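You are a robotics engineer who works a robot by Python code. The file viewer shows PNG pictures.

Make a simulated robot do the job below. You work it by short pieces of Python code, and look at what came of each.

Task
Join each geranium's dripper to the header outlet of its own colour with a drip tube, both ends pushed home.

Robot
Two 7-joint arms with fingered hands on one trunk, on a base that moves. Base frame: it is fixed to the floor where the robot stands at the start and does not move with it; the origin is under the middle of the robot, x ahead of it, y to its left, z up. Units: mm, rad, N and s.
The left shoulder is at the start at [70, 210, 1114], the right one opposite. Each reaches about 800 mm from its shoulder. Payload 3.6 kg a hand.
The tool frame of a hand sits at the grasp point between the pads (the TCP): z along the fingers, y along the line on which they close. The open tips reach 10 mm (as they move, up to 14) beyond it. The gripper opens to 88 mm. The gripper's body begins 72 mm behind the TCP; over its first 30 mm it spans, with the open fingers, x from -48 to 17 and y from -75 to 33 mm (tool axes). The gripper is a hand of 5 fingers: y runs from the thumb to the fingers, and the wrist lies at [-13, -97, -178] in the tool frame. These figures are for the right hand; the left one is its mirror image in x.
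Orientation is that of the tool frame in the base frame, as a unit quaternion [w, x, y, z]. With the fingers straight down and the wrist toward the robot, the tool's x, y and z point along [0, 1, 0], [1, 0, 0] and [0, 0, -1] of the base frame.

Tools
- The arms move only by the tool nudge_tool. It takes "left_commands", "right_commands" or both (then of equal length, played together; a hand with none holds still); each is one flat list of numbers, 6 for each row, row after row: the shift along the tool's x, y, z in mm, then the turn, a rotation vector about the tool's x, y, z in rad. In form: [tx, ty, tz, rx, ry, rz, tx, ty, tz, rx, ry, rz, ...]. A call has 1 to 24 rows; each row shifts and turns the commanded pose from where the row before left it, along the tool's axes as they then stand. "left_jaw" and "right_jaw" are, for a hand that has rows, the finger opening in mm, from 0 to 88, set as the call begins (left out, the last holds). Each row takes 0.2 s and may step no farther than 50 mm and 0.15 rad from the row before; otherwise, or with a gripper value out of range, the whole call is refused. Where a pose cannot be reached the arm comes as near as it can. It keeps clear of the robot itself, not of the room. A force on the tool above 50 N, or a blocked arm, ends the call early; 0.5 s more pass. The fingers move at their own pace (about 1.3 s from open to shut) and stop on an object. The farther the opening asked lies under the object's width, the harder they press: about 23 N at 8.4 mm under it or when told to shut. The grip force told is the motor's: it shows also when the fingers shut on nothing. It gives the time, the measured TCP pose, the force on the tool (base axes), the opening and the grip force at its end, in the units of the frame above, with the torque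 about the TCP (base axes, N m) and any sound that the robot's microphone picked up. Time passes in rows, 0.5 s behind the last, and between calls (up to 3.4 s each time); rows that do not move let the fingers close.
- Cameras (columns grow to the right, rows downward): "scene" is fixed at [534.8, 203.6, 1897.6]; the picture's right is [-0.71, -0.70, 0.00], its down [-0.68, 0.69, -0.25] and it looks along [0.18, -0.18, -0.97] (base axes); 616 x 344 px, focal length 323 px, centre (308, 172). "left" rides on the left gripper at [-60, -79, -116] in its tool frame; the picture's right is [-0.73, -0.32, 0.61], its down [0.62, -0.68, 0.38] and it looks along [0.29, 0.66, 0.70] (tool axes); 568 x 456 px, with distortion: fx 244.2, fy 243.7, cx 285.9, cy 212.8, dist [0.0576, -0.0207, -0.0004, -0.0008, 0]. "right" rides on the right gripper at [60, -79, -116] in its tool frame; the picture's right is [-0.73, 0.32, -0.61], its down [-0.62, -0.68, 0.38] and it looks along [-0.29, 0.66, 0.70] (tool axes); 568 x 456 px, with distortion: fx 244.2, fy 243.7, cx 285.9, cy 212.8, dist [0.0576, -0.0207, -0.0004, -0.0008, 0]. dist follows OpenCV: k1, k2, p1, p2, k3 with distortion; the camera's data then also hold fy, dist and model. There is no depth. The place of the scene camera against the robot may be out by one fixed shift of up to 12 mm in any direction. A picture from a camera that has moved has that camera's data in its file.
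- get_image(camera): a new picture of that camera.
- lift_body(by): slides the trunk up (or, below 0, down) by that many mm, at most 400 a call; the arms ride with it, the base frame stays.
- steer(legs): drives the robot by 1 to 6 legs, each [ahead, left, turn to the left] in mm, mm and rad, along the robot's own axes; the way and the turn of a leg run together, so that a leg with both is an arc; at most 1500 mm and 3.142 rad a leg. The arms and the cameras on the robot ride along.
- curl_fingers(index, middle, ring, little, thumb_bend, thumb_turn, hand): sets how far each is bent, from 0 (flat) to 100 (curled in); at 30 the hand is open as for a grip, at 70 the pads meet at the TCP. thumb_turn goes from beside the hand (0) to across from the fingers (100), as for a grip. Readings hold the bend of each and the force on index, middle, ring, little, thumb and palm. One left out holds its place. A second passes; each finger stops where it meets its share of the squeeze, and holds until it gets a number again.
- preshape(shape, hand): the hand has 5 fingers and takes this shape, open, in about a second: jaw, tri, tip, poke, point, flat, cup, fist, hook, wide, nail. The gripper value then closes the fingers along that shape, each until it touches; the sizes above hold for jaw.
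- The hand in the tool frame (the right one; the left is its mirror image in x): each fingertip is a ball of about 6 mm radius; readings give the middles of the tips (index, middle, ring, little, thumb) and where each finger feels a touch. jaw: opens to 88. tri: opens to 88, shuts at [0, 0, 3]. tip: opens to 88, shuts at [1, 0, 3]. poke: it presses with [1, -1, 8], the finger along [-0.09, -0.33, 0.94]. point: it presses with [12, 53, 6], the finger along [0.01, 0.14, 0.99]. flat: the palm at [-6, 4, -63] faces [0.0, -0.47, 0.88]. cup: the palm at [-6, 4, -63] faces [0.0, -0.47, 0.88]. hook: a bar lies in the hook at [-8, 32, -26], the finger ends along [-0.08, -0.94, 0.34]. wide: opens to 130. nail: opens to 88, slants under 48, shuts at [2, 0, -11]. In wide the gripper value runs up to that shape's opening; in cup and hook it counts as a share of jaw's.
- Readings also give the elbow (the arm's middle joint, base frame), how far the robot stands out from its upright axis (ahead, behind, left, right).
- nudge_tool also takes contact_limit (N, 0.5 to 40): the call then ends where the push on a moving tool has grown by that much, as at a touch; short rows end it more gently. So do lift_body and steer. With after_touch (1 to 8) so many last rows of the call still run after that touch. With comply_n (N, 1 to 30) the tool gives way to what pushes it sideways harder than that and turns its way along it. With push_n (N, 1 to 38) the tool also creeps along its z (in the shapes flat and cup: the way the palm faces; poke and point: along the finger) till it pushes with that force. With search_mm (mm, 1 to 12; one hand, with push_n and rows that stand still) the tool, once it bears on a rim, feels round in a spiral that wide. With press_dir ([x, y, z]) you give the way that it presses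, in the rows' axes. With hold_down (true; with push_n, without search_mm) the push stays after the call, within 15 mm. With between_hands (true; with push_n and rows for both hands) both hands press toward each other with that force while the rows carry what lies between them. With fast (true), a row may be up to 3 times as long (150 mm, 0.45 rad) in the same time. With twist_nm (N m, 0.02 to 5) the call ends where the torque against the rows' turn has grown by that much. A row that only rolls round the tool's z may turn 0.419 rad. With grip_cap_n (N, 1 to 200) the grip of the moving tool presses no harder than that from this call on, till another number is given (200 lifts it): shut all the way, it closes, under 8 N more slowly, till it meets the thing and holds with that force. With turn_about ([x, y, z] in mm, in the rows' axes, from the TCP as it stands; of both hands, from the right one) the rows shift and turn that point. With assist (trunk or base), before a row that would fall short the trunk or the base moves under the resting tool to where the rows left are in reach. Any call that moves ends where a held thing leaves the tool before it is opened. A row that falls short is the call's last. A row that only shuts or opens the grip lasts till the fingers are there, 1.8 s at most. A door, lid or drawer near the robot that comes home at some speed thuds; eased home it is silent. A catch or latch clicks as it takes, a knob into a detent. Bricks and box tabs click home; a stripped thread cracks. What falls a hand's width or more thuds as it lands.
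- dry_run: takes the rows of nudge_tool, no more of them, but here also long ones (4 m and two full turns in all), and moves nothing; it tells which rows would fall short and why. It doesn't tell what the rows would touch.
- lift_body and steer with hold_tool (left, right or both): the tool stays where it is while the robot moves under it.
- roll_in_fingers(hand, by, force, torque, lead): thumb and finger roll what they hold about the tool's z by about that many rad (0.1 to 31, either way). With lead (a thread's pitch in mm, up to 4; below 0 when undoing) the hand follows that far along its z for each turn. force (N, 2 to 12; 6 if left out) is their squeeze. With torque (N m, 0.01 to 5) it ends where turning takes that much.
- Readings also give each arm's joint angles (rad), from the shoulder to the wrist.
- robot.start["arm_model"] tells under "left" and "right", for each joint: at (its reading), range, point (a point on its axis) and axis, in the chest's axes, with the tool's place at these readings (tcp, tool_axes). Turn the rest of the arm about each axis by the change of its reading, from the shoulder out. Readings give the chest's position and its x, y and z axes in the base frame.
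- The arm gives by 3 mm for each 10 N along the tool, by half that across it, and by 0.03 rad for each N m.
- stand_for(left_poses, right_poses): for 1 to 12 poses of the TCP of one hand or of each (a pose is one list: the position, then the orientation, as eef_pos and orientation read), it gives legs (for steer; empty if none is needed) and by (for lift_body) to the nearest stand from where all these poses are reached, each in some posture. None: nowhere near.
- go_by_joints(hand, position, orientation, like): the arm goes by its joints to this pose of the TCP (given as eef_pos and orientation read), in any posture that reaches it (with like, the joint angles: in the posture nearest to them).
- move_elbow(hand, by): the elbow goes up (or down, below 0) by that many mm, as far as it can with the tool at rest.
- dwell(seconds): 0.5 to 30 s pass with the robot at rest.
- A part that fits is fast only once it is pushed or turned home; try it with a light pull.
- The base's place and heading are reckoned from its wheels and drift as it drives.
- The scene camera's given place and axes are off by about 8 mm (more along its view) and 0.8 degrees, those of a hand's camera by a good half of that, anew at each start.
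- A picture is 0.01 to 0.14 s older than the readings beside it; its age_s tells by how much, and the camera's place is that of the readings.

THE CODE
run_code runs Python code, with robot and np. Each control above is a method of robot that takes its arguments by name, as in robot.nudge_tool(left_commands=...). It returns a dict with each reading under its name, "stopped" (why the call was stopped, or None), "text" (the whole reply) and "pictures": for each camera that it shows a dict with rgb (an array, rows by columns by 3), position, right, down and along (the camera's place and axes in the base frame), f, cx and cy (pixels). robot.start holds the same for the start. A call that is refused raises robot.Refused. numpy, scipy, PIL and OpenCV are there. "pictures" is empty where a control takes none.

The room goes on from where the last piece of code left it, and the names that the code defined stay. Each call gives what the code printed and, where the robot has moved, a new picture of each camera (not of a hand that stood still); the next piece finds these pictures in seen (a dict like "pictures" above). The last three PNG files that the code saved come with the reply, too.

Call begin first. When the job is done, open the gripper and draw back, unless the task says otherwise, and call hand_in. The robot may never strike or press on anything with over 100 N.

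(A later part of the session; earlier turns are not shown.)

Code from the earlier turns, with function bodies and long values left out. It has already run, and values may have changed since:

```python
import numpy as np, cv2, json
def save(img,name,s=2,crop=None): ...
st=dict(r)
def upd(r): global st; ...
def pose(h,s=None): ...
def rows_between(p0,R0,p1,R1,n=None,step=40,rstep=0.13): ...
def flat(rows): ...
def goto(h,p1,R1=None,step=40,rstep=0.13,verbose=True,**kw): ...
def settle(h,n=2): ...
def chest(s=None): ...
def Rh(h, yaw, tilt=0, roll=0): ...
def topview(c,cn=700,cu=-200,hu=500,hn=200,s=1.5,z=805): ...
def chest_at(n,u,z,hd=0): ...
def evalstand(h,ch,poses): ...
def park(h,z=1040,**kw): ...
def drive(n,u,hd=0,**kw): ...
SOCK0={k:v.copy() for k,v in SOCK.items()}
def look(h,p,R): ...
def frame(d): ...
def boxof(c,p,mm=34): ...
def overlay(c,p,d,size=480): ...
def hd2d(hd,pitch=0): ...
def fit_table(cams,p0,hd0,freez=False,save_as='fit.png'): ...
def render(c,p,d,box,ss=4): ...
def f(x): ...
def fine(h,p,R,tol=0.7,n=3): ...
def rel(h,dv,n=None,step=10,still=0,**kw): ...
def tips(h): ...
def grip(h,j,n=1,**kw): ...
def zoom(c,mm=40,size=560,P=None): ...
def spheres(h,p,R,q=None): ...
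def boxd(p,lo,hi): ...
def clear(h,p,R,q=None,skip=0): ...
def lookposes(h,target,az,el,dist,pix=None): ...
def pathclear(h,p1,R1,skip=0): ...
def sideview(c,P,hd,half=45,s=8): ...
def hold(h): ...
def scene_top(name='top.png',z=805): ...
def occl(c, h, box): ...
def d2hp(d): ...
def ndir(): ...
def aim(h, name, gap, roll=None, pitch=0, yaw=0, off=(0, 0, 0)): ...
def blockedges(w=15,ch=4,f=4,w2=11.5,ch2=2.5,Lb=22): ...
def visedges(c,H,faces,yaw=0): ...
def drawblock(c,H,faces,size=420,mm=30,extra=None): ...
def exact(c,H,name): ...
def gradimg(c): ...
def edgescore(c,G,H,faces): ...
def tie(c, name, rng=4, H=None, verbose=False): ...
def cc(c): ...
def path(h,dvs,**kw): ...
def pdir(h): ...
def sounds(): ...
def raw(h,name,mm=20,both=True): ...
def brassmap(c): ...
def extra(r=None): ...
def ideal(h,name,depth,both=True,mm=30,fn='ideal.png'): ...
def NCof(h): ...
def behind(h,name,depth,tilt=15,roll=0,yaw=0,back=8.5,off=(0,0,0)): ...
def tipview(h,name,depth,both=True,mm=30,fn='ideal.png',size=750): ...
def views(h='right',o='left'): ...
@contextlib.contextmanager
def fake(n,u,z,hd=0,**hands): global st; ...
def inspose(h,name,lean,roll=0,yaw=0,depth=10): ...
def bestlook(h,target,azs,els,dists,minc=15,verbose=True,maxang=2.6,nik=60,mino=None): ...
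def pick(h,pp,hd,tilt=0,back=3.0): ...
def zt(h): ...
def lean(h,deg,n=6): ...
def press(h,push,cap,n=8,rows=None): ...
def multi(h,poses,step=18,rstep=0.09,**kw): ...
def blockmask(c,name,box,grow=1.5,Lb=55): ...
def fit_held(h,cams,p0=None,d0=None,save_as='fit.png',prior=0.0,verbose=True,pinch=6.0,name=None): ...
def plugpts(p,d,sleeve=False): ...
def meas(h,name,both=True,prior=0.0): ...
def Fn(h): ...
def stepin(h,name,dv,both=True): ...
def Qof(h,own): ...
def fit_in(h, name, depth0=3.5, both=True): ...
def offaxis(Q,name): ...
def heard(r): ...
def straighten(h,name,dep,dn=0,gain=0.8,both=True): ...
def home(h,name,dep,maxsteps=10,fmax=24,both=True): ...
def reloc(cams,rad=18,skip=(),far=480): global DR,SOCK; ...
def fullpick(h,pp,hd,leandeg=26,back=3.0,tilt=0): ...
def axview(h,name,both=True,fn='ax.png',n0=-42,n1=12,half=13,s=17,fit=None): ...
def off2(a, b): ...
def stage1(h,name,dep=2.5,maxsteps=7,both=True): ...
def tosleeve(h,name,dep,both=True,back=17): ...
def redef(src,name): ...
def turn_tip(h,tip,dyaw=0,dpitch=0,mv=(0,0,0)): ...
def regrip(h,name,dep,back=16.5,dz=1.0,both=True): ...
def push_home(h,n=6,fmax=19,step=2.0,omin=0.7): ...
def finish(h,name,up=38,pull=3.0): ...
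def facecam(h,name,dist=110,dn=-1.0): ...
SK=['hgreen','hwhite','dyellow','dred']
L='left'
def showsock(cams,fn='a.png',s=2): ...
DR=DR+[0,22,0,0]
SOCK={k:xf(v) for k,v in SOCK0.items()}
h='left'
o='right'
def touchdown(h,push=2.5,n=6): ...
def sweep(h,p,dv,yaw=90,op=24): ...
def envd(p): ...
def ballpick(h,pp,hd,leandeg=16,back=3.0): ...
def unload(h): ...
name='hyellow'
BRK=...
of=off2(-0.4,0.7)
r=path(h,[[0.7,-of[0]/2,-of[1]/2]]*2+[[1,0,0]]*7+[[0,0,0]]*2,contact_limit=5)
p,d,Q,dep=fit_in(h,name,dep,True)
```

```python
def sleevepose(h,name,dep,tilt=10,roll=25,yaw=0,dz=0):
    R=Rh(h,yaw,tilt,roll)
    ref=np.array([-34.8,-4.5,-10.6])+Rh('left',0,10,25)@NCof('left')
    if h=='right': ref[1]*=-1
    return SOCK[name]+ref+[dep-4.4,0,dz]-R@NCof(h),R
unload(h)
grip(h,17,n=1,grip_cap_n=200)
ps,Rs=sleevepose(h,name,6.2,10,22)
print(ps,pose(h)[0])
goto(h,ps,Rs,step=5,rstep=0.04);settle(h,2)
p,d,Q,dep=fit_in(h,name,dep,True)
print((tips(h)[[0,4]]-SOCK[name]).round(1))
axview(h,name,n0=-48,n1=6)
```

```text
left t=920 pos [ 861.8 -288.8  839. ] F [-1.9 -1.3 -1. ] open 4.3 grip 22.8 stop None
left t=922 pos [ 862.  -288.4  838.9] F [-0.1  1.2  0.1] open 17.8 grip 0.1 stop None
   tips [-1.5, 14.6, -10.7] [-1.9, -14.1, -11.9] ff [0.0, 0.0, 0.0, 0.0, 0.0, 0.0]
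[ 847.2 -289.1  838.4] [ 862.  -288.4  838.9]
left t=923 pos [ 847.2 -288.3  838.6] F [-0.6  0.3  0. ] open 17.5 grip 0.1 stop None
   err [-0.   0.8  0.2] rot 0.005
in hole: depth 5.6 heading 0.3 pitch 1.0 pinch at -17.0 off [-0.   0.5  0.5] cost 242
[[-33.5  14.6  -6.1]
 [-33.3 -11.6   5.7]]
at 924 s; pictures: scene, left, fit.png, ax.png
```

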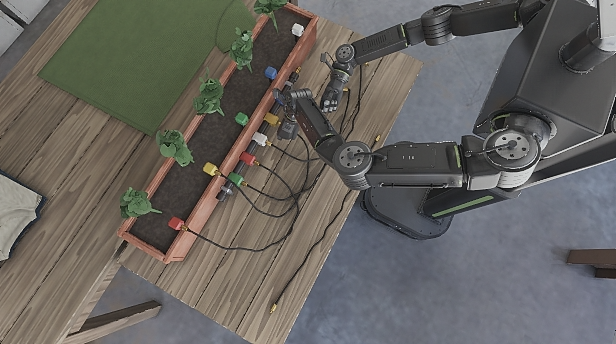

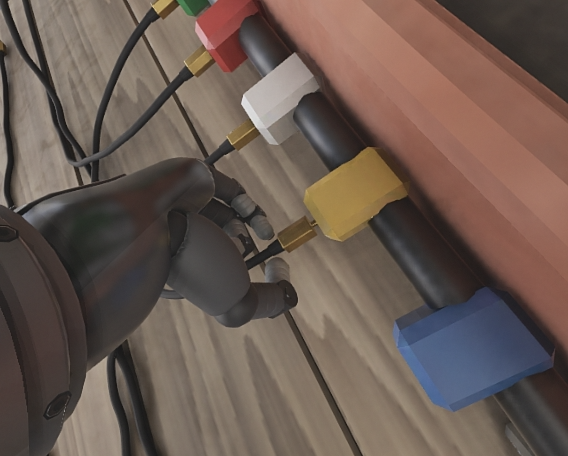

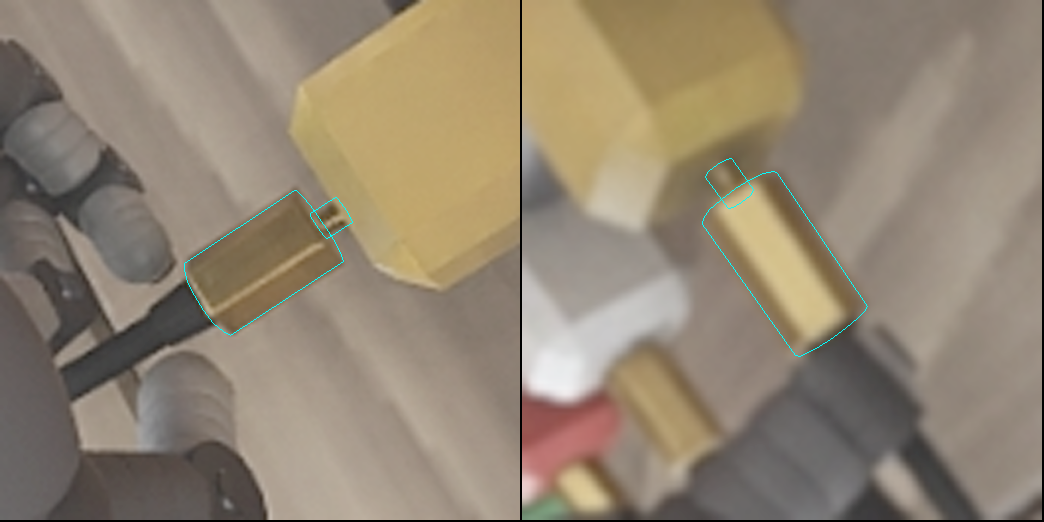

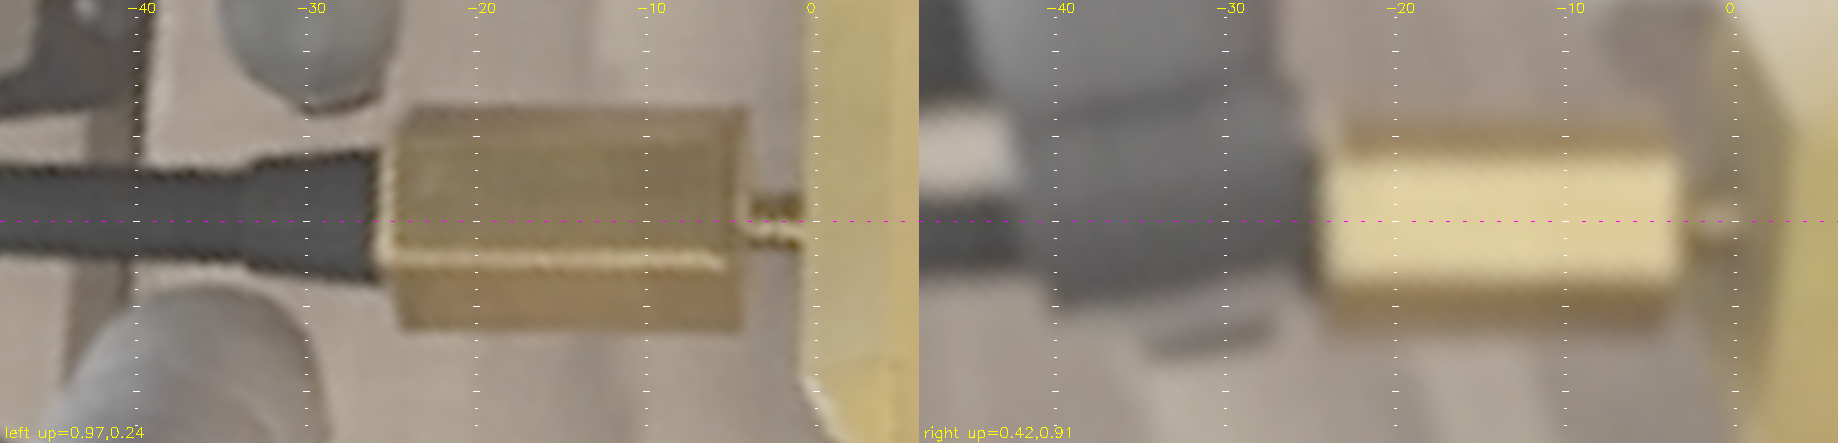

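```python
rel(h,[-0.3,-0.4,1.1],n=1,still=2)
grip(h,0,n=5,grip_cap_n=5);hold(h)
grip(h,0,n=2,grip_cap_n=13);hold(h);st.pop(h+'_mean force',None)
if st[h+'_opening']>1.2:
    sn,dep=home(h,name,5.8,maxsteps=7,fmax=18)
    print(sn,dep)
axview(h,name,n0=-48,n1=6)
```

```text
left t=924 pos [ 846.7 -289.3  839.9] F [-0.5  0.1  0.9] open 17.5 grip 0.1 stop None
left t=926 pos [ 846.6 -289.1  839.7] F [-0.8 -0.1  0.2] open 2.9 grip 4.7 stop None
   tips [-2.4, 5.9, -10.5] [-2.5, -11.3, -11.7] ff [3.4, 0.0, 0.0, 0.0, 2.5, 0.0]
   tips [-2.4, 5.9, -10.5] [-2.5, -11.3, -11.7] ff [3.4, 0.0, 0.0, 0.0, 2.5, 0.0] ['left_touch: [[-3.3, 2.0, -10.9], -, -, -, [-1.9, -5.0, -10.9]]']
left t=927 pos [ 846.4 -289.1  839.8] F [-1.5  0.  -0.4] open 1.8 grip 12.9 stop None
   tips [-2.4, 5.9, -10.5] [-1.7, -9.5, -11.8] ff [7.1, 0.0, 0.0, 0.1, 6.9, 0.0]
   tips [-2.4, 5.9, -10.5] [-1.7, -9.5, -11.8] ff [7.1, 0.0, 0.0, 0.1, 6.9, 0.0] ['left_touch: [[-3.0, 1.5, -10.6], -, -, -, [-2.3, -4.5, -11.1]]']
in hole: depth 5.6 heading 2.5 pitch -0.3 pinch at -17.2 off [-0.   0.6  0.6] cost 249
left t=928 pos [ 846.7 -288.3  838.7] F [-3.9 -0.6  0.6] open 2.0 grip 13.0 stop None
   moved [ 2.   1.  -0.1] F [-3.6 -0.4 -0.1] []
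in hole: depth 5.4 heading 1.7 pitch -0.0 pinch at -16.8 off [-0.   0.6  1.1] cost 257
left t=929 pos [ 846.1 -287.6  839.8] F [-6.8 -1.3 -0.4] open 2.1 grip 12.7 stop None
   moved [ 2.   0.6 -0. ] F [-6.7 -0.3  0.2] []
in hole: depth 5.5 heading -0.2 pitch 0.4 pinch at -16.4 off [-0.   0.4  0.8] cost 250
left t=930 pos [ 848.3 -286.7  839.1] F [-10.3   1.1   0.6] open 2.1 grip 12.9 stop None
   moved [ 2.  -0.2  0.2] F [-10.2   0.3   0. ] []
in hole: depth 5.6 heading -1.8 pitch 0.1 pinch at -15.2 off [0.  0.5 0.9] cost 247
left t=931 pos [ 848.9 -288.9  839.3] F [-12.3   2.2  -0.6] open 2.0 grip 12.7 stop None
   moved [ 2.  -0.9  0. ] F [-11.6   1.6  -0.4] []
in hole: depth 5.8 heading -1.5 pitch 0.1 pinch at -13.3 off [0.  0.2 1.6] cost 238
left t=932 pos [ 853.7 -287.5  838.4] F [-14.    1.3  -0.1] open 1.7 grip 13.1 stop None
   moved [ 2.  -0.8  0. ] F [-14.3   1.8   0.4] []
in hole: depth 5.9 heading -1.0 pitch 1.9 pinch at -11.6 off [-0.1  0.2  1.9] cost 209
left t=933 pos [ 856.1 -288.   839.6] F [-12.5   2.1   0.1] open 1.3 grip 13.5 stop None
   moved [ 2.  -0.5  0.8] F [-14.2   2.9   0. ] ['heard: snap']
in hole: depth 9.1 heading -1.0 pitch 0.9 pinch at -12.0 off [-0.   0.4  1. ] cost 139
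left t=934 pos [ 857.4 -287.8  840.4] F [-11.1   2.3  -1.1] open 1.3 grip 12.7 stop None
   moved [2. 0. 0.] F [-12.1   2.5   0.2] []
in hole: depth 10.4 heading 0.5 pitch -0.5 pinch at -12.1 off [0.  0.6 0.8] cost 108
True 10.427259696725372
at 934 s; pictures: scene, left, fit.png, ax.png
```

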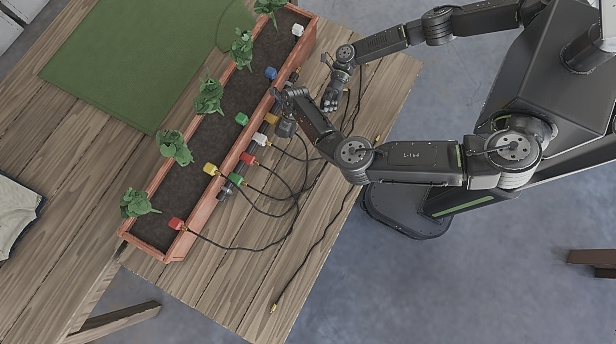

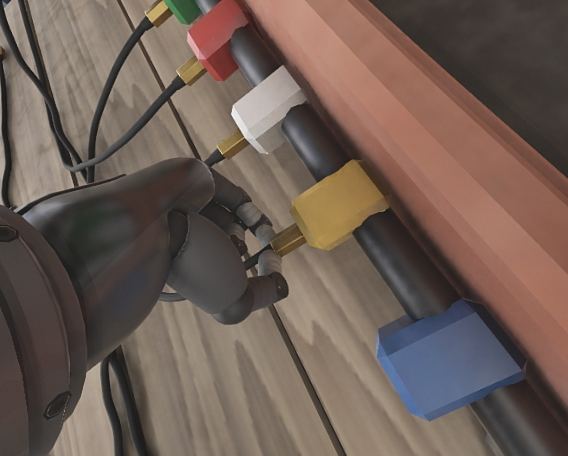

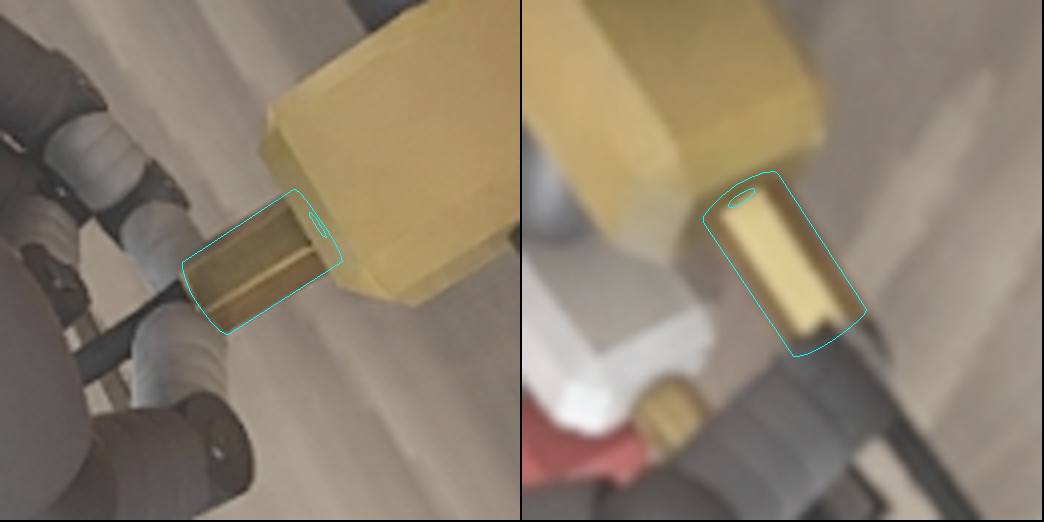

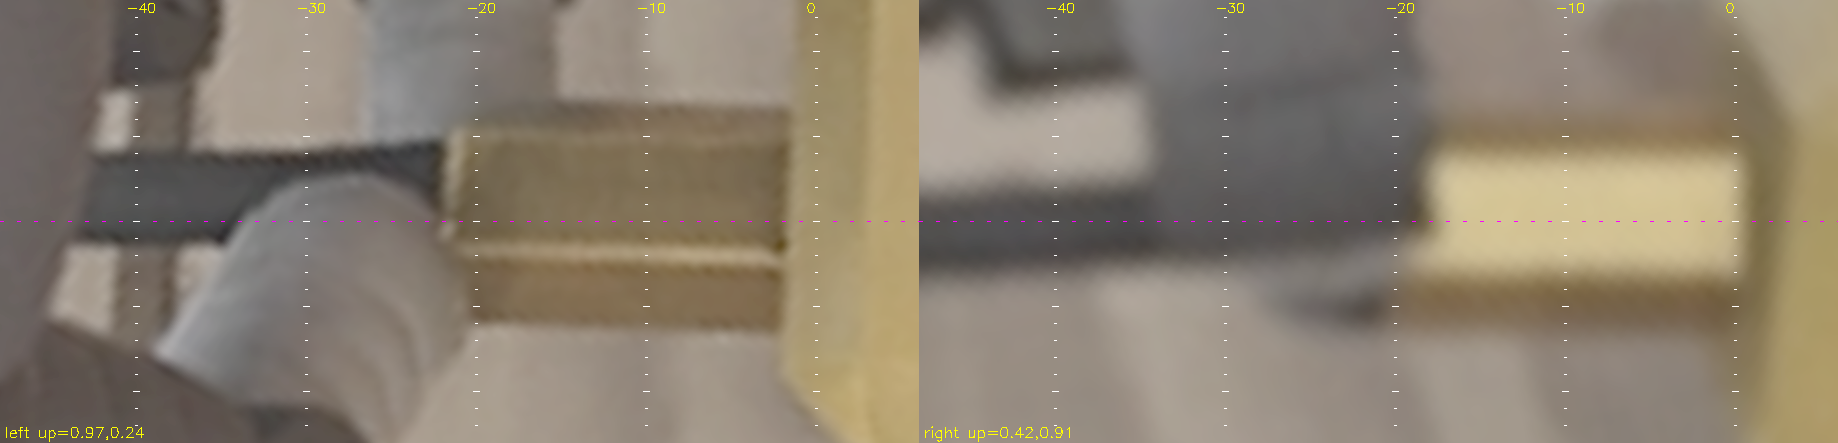

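```python
def lastpush(h,n=2,f=16):
    for i in range(n):
        st.pop(h+'_mean force',None);r=path(h,[[1,0,0]]*2+[[0,0,0]]*2);print(Fn(h),heard(r))
        if Fn(h)[0]<-f: break
lastpush(h)
finish(h,name)
p,d,Q,dep=fit_in(h,name,9.5,True)
SK.append('hyellow')
rel(h,[-22,14,36],step=12);rel(h,[-40,0,40],step=20)
goto(o,BRK[0]+[-20,-150,80],BRK[1]);park(o)
print(np.round(st[o+'_joint angles'],2))
goto(h,[700,-100,1040],Rh(h,70,20,-10))
scene_top()
```

```text
left t=934 pos [ 857.7 -288.1  839.3] F [-16.4   2.4   0.5] open 1.6 grip 12.8 stop None
[-16.7   2.3   0.3] []
left t=935 pos [ 856.2 -289.3  839.1] F [-5.5  0.9  0.8] open 1.6 grip 12.6 stop None
[-5.2  1.8 -0.3] []
left t=936 pos [ 855.3 -288.6  839.7] F [2.9 1.2 0.1] open 1.3 grip 13.1 stop None
[2.8 0.7 0.3] []
left t=938 pos [ 853.7 -288.6  840.6] F [-0.2  0.2  0.3] open 26.4 grip 0.0 stop None
   tips [-1.8, 18.9, -10.0] [-2.4, -20.0, -12.5] ff [0.0, 0.0, 0.0, 0.0, 0.0, 0.1]
left t=938 pos [ 846.7 -289.5  840.6] F [ 0.1 -0.   0.3] open 26.4 grip 0.1 stop None
in hole: depth 9.8 heading 0.3 pitch 1.6 pinch at -20.2 off [-0.1  0.   2.5] cost 204
left t=940 pos [ 825.7 -273.1  876.5] F [ 0.2 -0.7  0.5] open 26.4 grip 0.0 stop None
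left t=941 pos [ 783.8 -275.2  915.3] F [-0.3 -0.3  0.1] open 26.4 grip 0.1 stop None
right t=942 pos [ 730.3 -527.8  988.5] F [ 0.2 -0.1  1.1] open 26.9 grip 0.0 stop None
   err [ 0.9 -0.7 -0.3] rot 0.007
right t=946 pos [ 728.6 -730.1 1040.3] F [-0.7 -0.4  0.2] open 26.9 grip 0.1 stop None
   err [-1.2  1.2  0.3] rot 0.005
[ 1.1  1.3 -1.4  2.3  0.6 -0.8  1.4]
left t=949 pos [ 700.   -99.6 1040.4] F [-0.1 -0.7  0.8] open 26.4 grip 0.0 stop None
   err [0.  0.4 0.4] rot 0.005
at 949 s; pictures: scene, right, left, ax.png, fit.png, top.png
```

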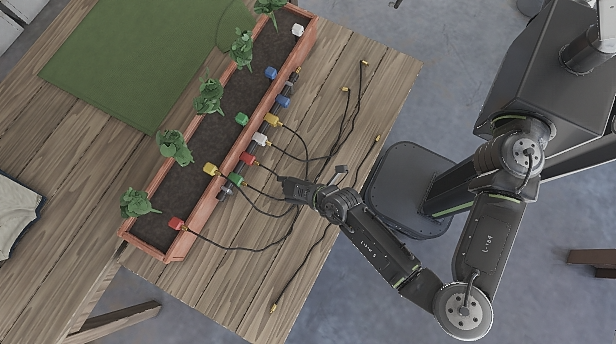

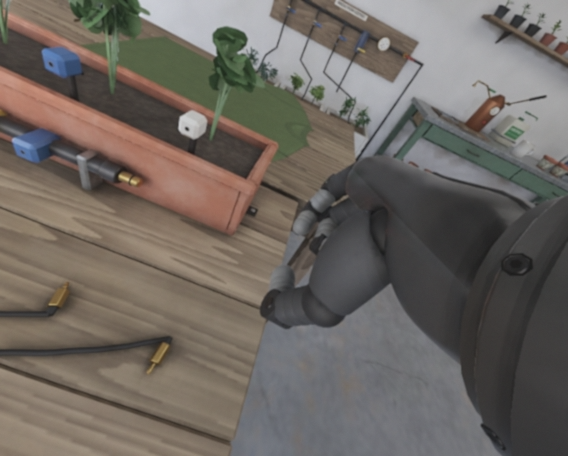

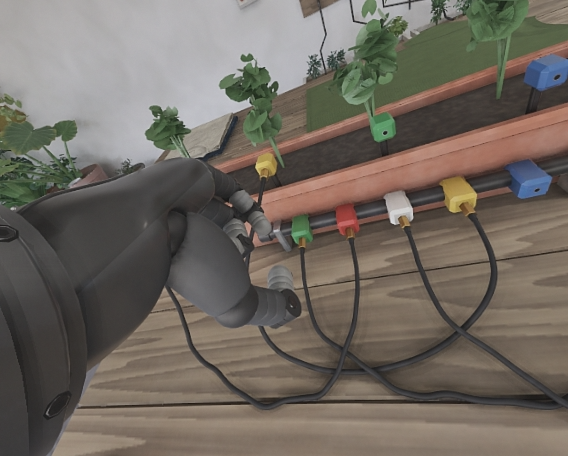

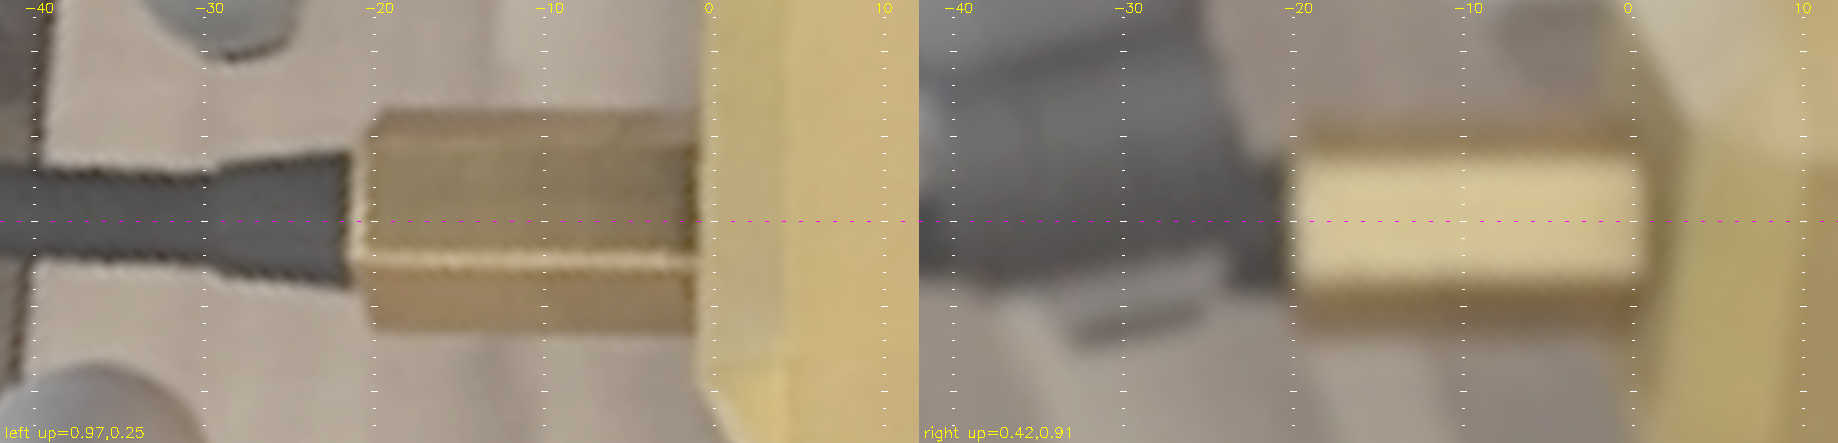

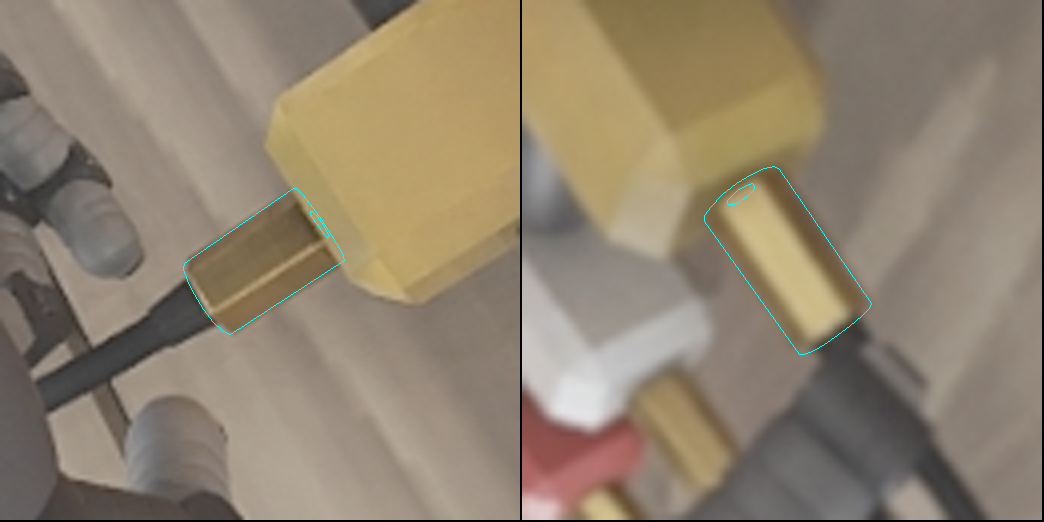

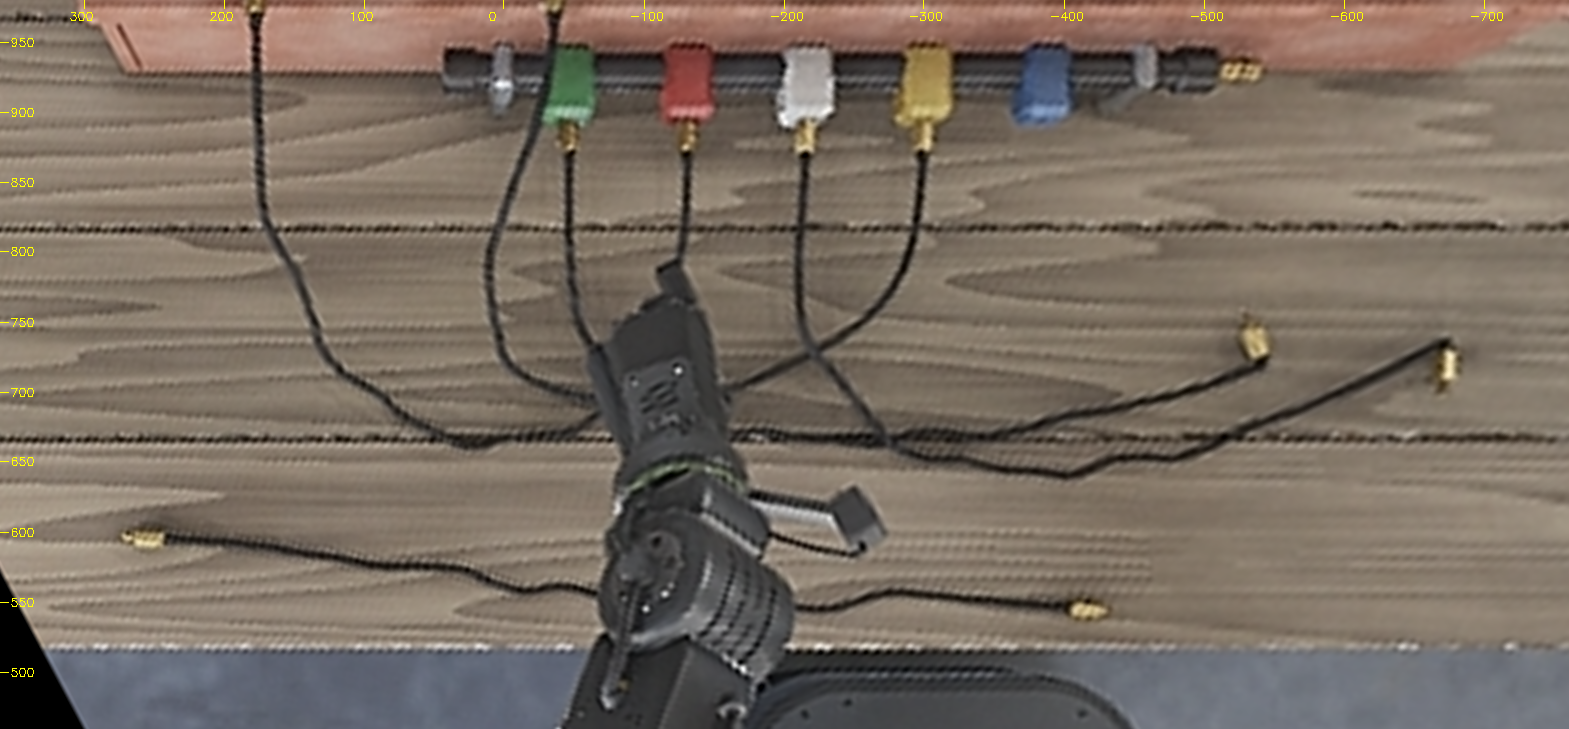

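```python
def envd(p):
    p=p-DR[:3]
    d=[boxd(p,[517,-800,740],[1130,350,801]),boxd(p,[877,-520,800],[930,30,866]),boxd(p,[922,-695,800],[1100,266,925]),boxd(p,[985,-650,900],[1130,220,1130]),boxd(p,[1100,-800,0],[1900,700,801])]
    for k in SOCK0:
        u=SOCK0[k][1]
        if k[0]=='d':
            d.append(boxd(p,[897 if k in SK else 926,u-14,900],[975,u+14,984]))
            if k in SK: d+=[boxd(p,[835,u-12,800],[900,u+12,972]),boxd(p,[780,u-25,800],[835,u+25,940])]
        elif k in SK: d.append(boxd(p,[790,u-7,800],[880,u+7,855]))
    return min(d)
PB=(np.array([735,-533,797.]),Rh(L,-15,0));PB2=(np.array([735,-533,797.]),Rh(L,-15,16));PB3=(np.array([735,-533,797.]),Rh(L,30,0))
PE=(np.array([545,-408,797.]),Rh(L,92,0));PE2=(np.array([545,-408,800.]),Rh(L,92,16))
for n in [243,200]:
  for u in [-510,-570,-620,-680,-740]:
    for z in [1220,1270,1320]:
        ch=chest_at(n,u,z)
        print(n,u,z,evalstand(L,ch,[PB3,PB,PB2]),'|',evalstand(L,ch,[inspose(L,'dgreen',8,10,3),inspose(L,'dgreen',8,22,3)]),'|',evalstand(L,ch,[PE,PE2]),'|',evalstand(L,ch,[inspose(L,'hblue',10,5,3),inspose(L,'hblue',10,10,3)]))
```

```text
243 -510 1220  0.05   --    --  |  0.13  0.17 |  0.15  0.19 |  0.11  0.16
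243 -510 1270  0.05   --    --  |  0.16  0.21 |  0.19  0.36 |  0.12  0.17
243 -510 1320  0.05   --    --  |  0.20  0.25 |  0.34  0.55 |   --   0.23
243 -570 1220  0.09   --    --  |  0.15  0.17 |  0.15  0.18 |  0.15  0.18
243 -570 1270  0.07   --    --  |  0.19  0.21 |  0.31  0.35 |  0.16  0.20
243 -570 1320  0.06   --    --  |  0.24  0.21 |  0.40  0.54 |  0.20  0.24
243 -620 1220  0.12  0.05   --  |  0.17  0.16 |  0.15  0.20 |  0.17  0.20
243 -620 1270  0.10  0.05   --  |  0.22  0.19 |  0.32  0.38 |  0.19  0.23
243 -620 1320  0.09   --    --  |   --    --  |  0.51  0.56 |  0.23  0.27
243 -680 1220  0.12  0.06   --  |  0.20   --  |  0.19  0.28 |  0.19  0.23
243 -680 1270  0.11  0.06   --  |   --    --  |  0.36  0.44 |  0.22  0.26
243 -680 1320  0.10  0.05   --  |   --    --  |  0.54  0.63 |  0.28  0.32
243 -740 1220  0.11  0.07   --  |   --    --  |  0.27  0.39 |  0.22  0.26
243 -740 1270  0.11  0.10   --  |   --    --  |  0.43  0.55 |  0.27  0.31
243 -740 1320  0.12  0.08   --  |   --    --  |  0.62  0.73 |  0.36  0.39
200 -510 1220  0.05   --    --  |   --    --  |  0.05  0.27 |  0.09  0.12
200 -510 1270  0.05   --    --  |   --    --  |  0.16  0.44 |   --    -- 
200 -510 1320   --    --    --  |   --    --  |  0.31  0.63 |   --    -- 
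200 -570 1220  0.09   --    --  |   --    --  |  0.16  0.26 |  0.13  0.17
200 -570 1270  0.07   --    --  |   --    --  |  0.30  0.43 |   --    -- 
200 -570 1320  0.09   --    --  |   --    --  |  0.43  0.62 |   --    -- 
200 -620 1220  0.12   --    --  |   --    --  |  0.24  0.29 |  0.17  0.20
200 -620 1270  0.11   --    --  |   --    --  |  0.40  0.46 |   --   0.19
200 -620 1320  0.11   --    --  |   --    --  |  0.54  0.64 |   --    -- 
200 -680 1220  0.14  0.05   --  |   --    --  |  0.27  0.36 |  0.21  0.24
200 -680 1270  0.13  0.05   --  |   --    --  |  0.44  0.52 |   --    -- 
200 -680 1320  0.14   --    --  |   --    --  |  0.62  0.71 |   --    -- 
200 -740 1220  0.14  0.06   --  |   --    --  |  0.35  0.47 |  0.26  0.28
200 -740 1270  0.15  0.05   --  |   --    --  |  0.51  0.63 |   --    -- 
200 -740 1320  0.17  0.05   --  |   --    --  |  0.69  0.81 |   --    --
at 949 s; pictures: none, as the robot has not moved
```

```python
park(h)
drive(243,-628,0)
c1=look(L,[780,-400,950],Rh(L,60,35,0));c2=look(L,[780,-270,950],Rh(L,35,40,0))
reloc([c1,c2],skip=SK,rad=14,far=400)
c3=look(h,[720,-520,900],Rh(h,90,15))
save(topview(cc(c3),720,-600,160,100,4,803),'a.png',1)
print({k:v.round(1).tolist() for k,v in SOCK.items() if k not in SK})
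```

```text
left t=951 pos [ 722.5 -270.7 1039.9] F [-0.7  0.4  0.3] open 26.4 grip 0.1 stop None
   err [-1.9  0.7 -0.1] rot 0.006
robot [245.352, -630.037, 0.0] None
reloc [ 2.  10.5  0.2] yaw deg 0.03 [(0, 'dgreen'), (0, 'dblue'), (0, 'dwhite'), (1, 'hblue'), (1, 'dgreen'), (1, 'dblue')] px [0.03, 0.05, 0.02, 0.17, 0.17, 0.17]
{'hblue': [879.4, -364.2, 849.5], 'dgreen': [929.4, -203.8, 969.5], 'dblue': [929.2, -384.1, 969.8], 'dwhite': [929.6, -564.2, 969.8]}
at 960 s; pictures: scene, right, left, a.png
```

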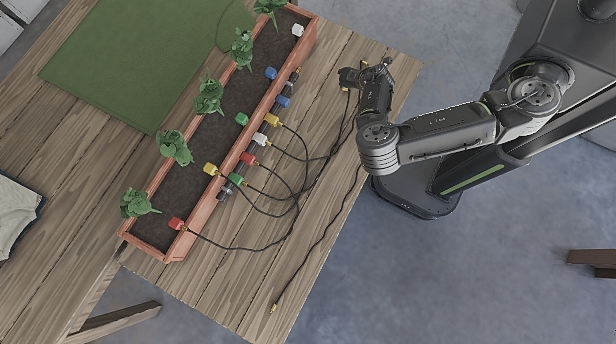

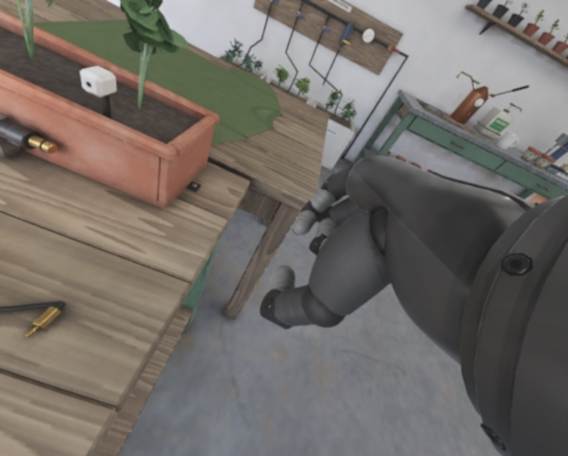

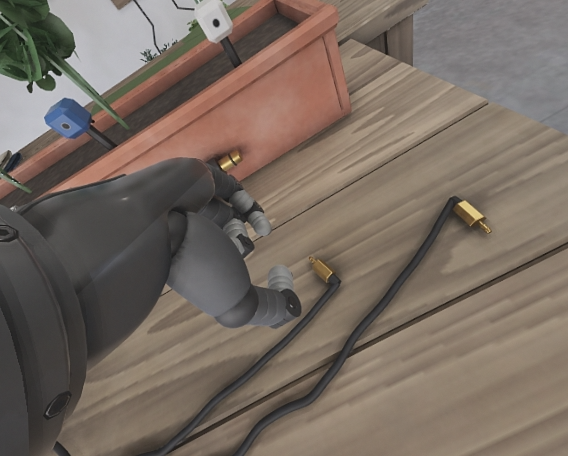

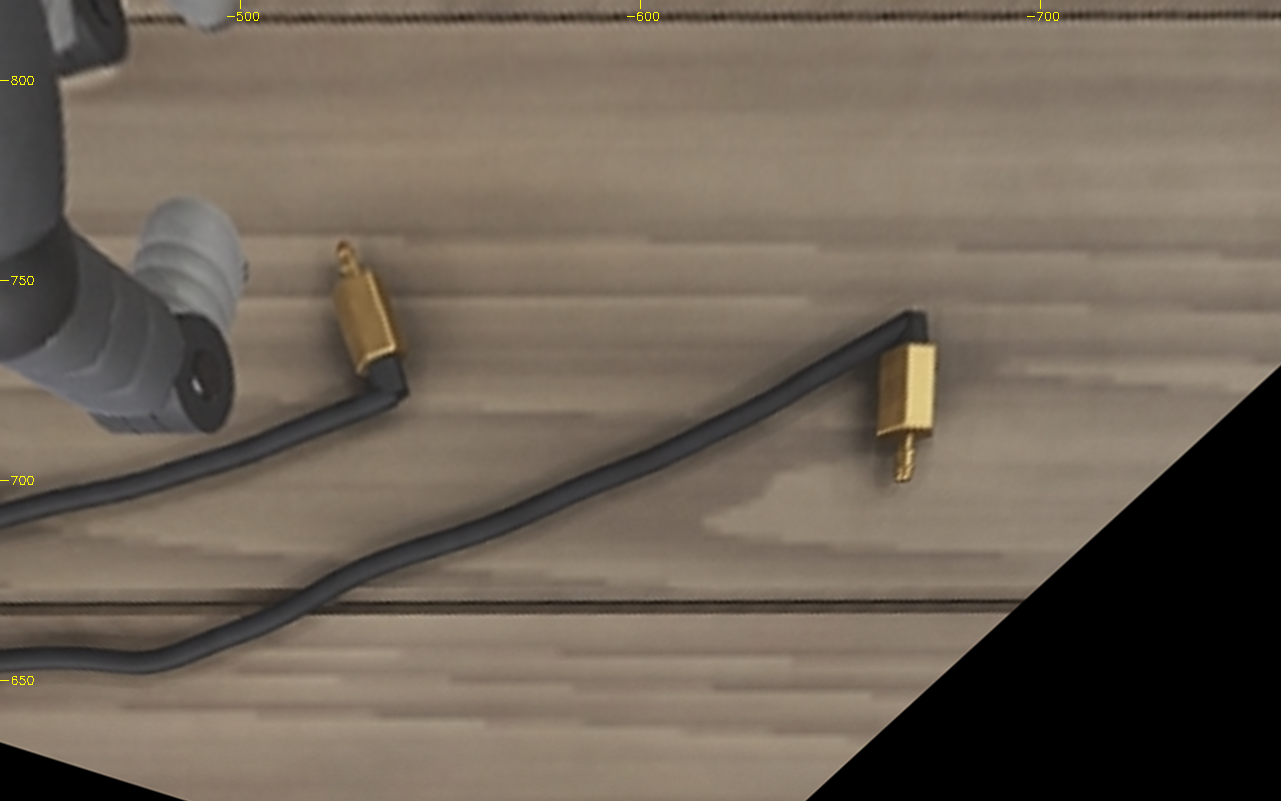

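```python
def nudge_path(h,pts,yaw=90,zt_=798):
    Rg=Rh(h,yaw,0);grip(h,0,n=4,grip_cap_n=5)
    P=[np.array([p[0],p[1],zt_+11.0])-Rg@NCof(h) for p in pts]
    goto(h,P[0]+[0,0,35],Rg,verbose=False);goto(h,P[0]+[0,0,8],Rg,verbose=False,step=10);fine(h,P[0],Rg)
    r=multi(h,[(p,Rg) for p in P[1:]],step=4,contact_limit=6);print(r['stopped'])
    rel(h,[0,0,35],n=3)
nudge_path(h,[(743,-512),(746,-540),(744,-562)])
grip(h,24,n=1,grip_cap_n=200)
c3=look(h,[720,-520,890],Rh(h,90,15))
save(topview(cc(c3),720,-600,160,100,4,803),'a.png',1)
```

```text
left t=962 pos [ 718.4 -519.7  897.3] F [ 0.1 -0.  -0.8] open 0.0 grip 4.7 stop None
   tips [-3.9, 2.5, -11.7] [-2.1, -6.0, -12.1] ff [0.0, 0.1, 0.0, 0.1, 0.0, 0.0]
left t=970 pos [ 745.1 -559.8  796.4] F [0.5 0.2 0.4] open 0.0 grip 5.4 stop None
None
left t=971 pos [ 744.8 -560.1  832.2] F [ 0.2 -0.5  0. ] open 0.0 grip 5.2 stop None
left t=972 pos [ 744.7 -560.6  831.5] F [ 0.   0.  -0.1] open 23.3 grip 0.1 stop None
   tips [-2.3, 18.2, -9.8] [-1.6, -18.4, -12.4] ff [0.0, 0.0, 0.0, 0.1, 0.0, 0.1]
at 973 s; pictures: scene, left, a.png
```

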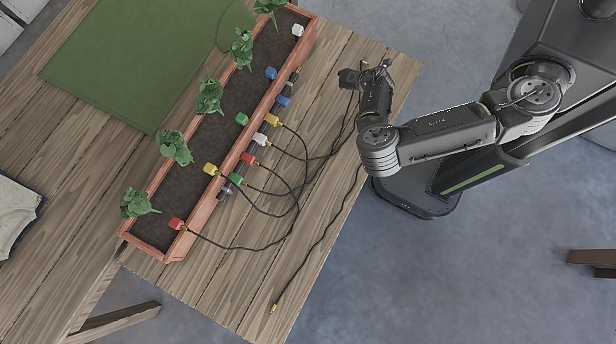

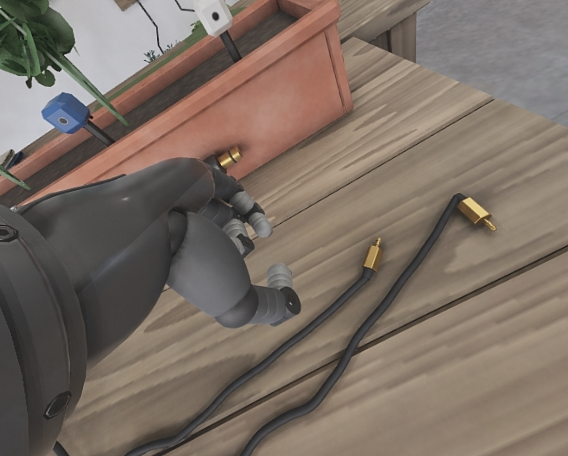

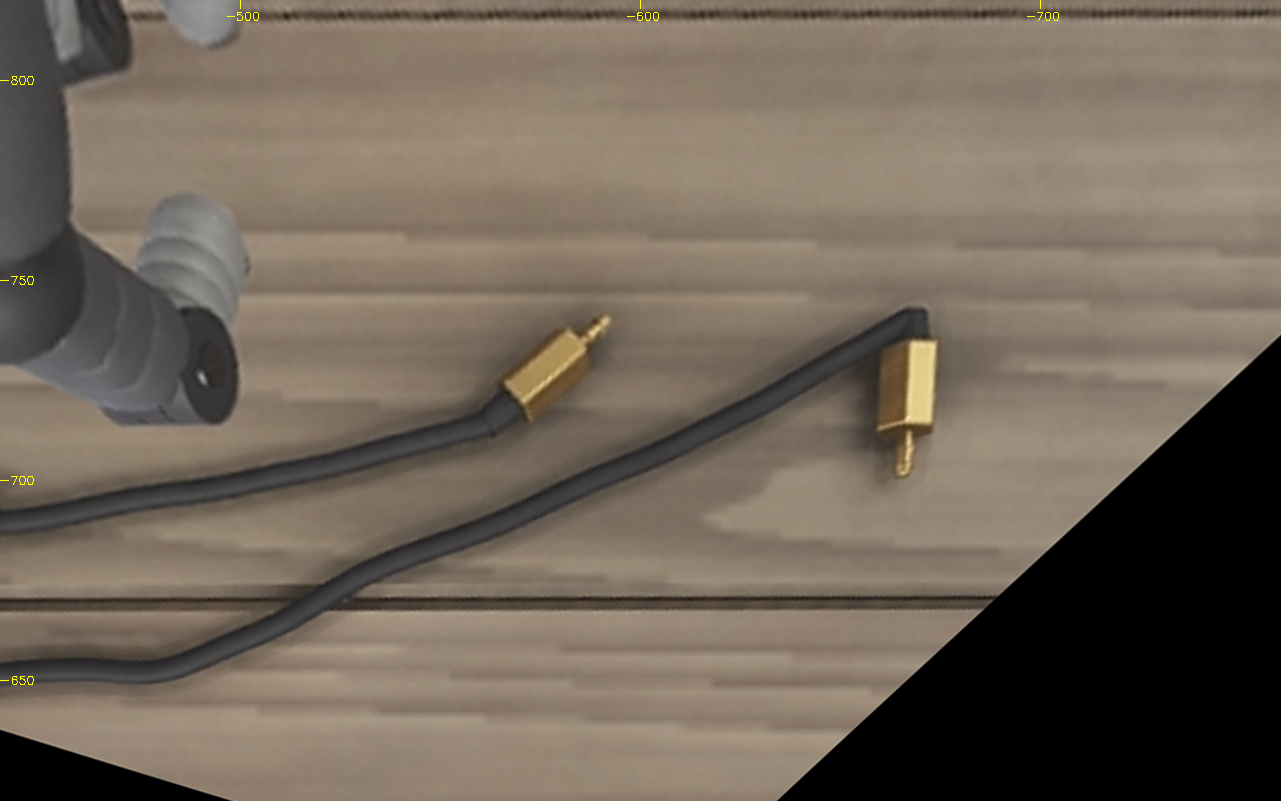

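```python
ch=chest()
print(evalstand(h,ch,[(np.array([700,-590,797.]),Rh(h,65,0)),(np.array([660,-600,797.]),Rh(h,65,0)),(np.array([660,-600,797.]),Rh(h,80,0)),(np.array([724,-573,797.]),Rh(h,50,0)),(np.array([724,-573,797.]),Rh(h,60,0)),(np.array([724,-573,797.]),Rh(h,50,16))]))
for u in [-690,-740,-800]:
    print(u,evalstand(h,chest_at(245,u,1270),[(np.array([700,-590,797.]),Rh(h,65,0)),(np.array([660,-600,797.]),Rh(h,65,0)),(np.array([660,-600,797.]),Rh(h,80,0)),(np.array([724,-573,797.]),Rh(h,50,0)),(np.array([724,-573,797.]),Rh(h,60,0)),(np.array([724,-573,797.]),Rh(h,50,16))]))
```

```text
0.08  0.05  0.05  0.09  0.10  0.05
-690  0.07  0.05  0.05  0.10  0.10  0.14
-740  0.08  0.05  0.13  0.09  0.11  0.15
-800  0.14  0.05  0.26  0.18  0.22  0.33
at 973 s; pictures: none, as the robot has not moved
```

```python
print(np.round(st[h+'_joint angles'],2))
def dry2(h,poses):
    p0,R0=pose(h);rows=[]
    for p1,R1 in poses:
        p1=np.array(p1,float);rows+=rows_between(p0,R0,p1,R1,step=60,rstep=0.25);p0,R0=p1,R1
    return robot.dry_run(**{h+'_commands':flat(rows[:24])})['text'].split('\n')[0]
print(dry2(h,[([700,-590,830],Rh(h,70,0)),([700,-590,797],Rh(h,70,0)),([660,-598,797],Rh(h,70,0))]))
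print(dry2(h,[([724,-573,830],Rh(h,50,0)),([724,-573,795],Rh(h,50,0)),([724,-573,797],Rh(h,50,17))]))
for z in [1170,1220,1320,1370]:
    print(z,evalstand(h,chest_at(245,-630,z),[(np.array([700,-590,797.]),Rh(h,65,0)),(np.array([660,-600,797.]),Rh(h,65,0)),(np.array([660,-600,797.]),Rh(h,80,0)),(np.array([724,-573,797.]),Rh(h,50,0)),(np.array([724,-573,797.]),Rh(h,60,0)),(np.array([724,-573,797.]),Rh(h,50,16))]))
```

```text
[ 1.3  0.8 -2.   2.   0.3 -0.9  1.9]
every row is in reach
every row is in reach
1170  0.14  0.11  0.11  0.15  0.15  0.06
1220  0.11  0.07  0.07  0.12  0.12  0.05
1320  0.07  0.05  0.10  0.15  0.21  0.32
1370  0.20  0.30  0.40  0.23  0.29  0.42
at 973 s; pictures: scene
```

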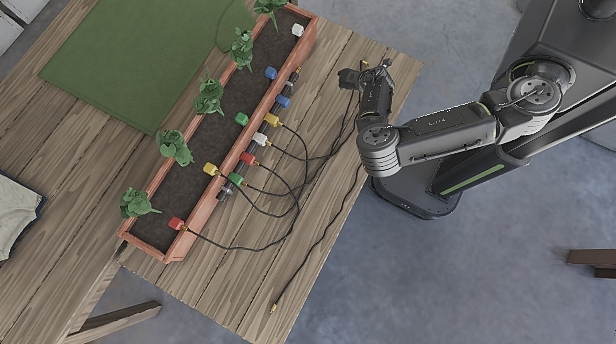

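```python
upd(robot.lift_body(by=90));print(chest()[0])
sweep(h,[701,-594],[-42,-14],yaw=70)
c2=look(h,[705,-555,865],Rh(h,60,18))
save(topview(cc(c2),710,-600,160,100,4,803),'a.png',1)
pp,hd=fit_table([c2],[726,-576,806.4],-50)
```

```text
[ 248.3 -629.5 1362.3]
left t=975 pos [ 719.6 -519.   980.6] F [-0.5  0.2 -0.1] open 23.8 grip 0.0 stop None
   tips [-2.3, 18.2, -9.8] [-2.3, -18.7, -11.9] ff [0.0, 0.0, 0.0, 0.1, 0.0, 0.0]
left t=980 pos [ 699.7 -593.5  803.7] F [-0.3  0.5  1.6] open 23.9 grip 0.1 stop None
   tips [[717.0, -589.2, 814.2], [694.0, -587.8, 844.3], [687.4, -576.4, 849.3], [682.7, -566.7, 855.5], [682.9, -602.1, 815.6]]
left t=982 pos [ 658.1 -607.6  801.2] F [-0.4  0.6  0.2] open 25.2 grip 0.0 stop None
None
left t=983 pos [ 665.5 -607.7  802. ] F [ 0.7 -0.1 -0.5] open 25.2 grip 0.2 stop None
left t=984 pos [ 665.5 -605.6  831.8] F [ 0.3 -0.2  0.4] open 25.2 grip 0.1 stop None
plug [ 724.5 -575.5  806.4] heading -48.3 cost 8.8
at 985 s; pictures: scene, right, left, a.png, fit.png
```

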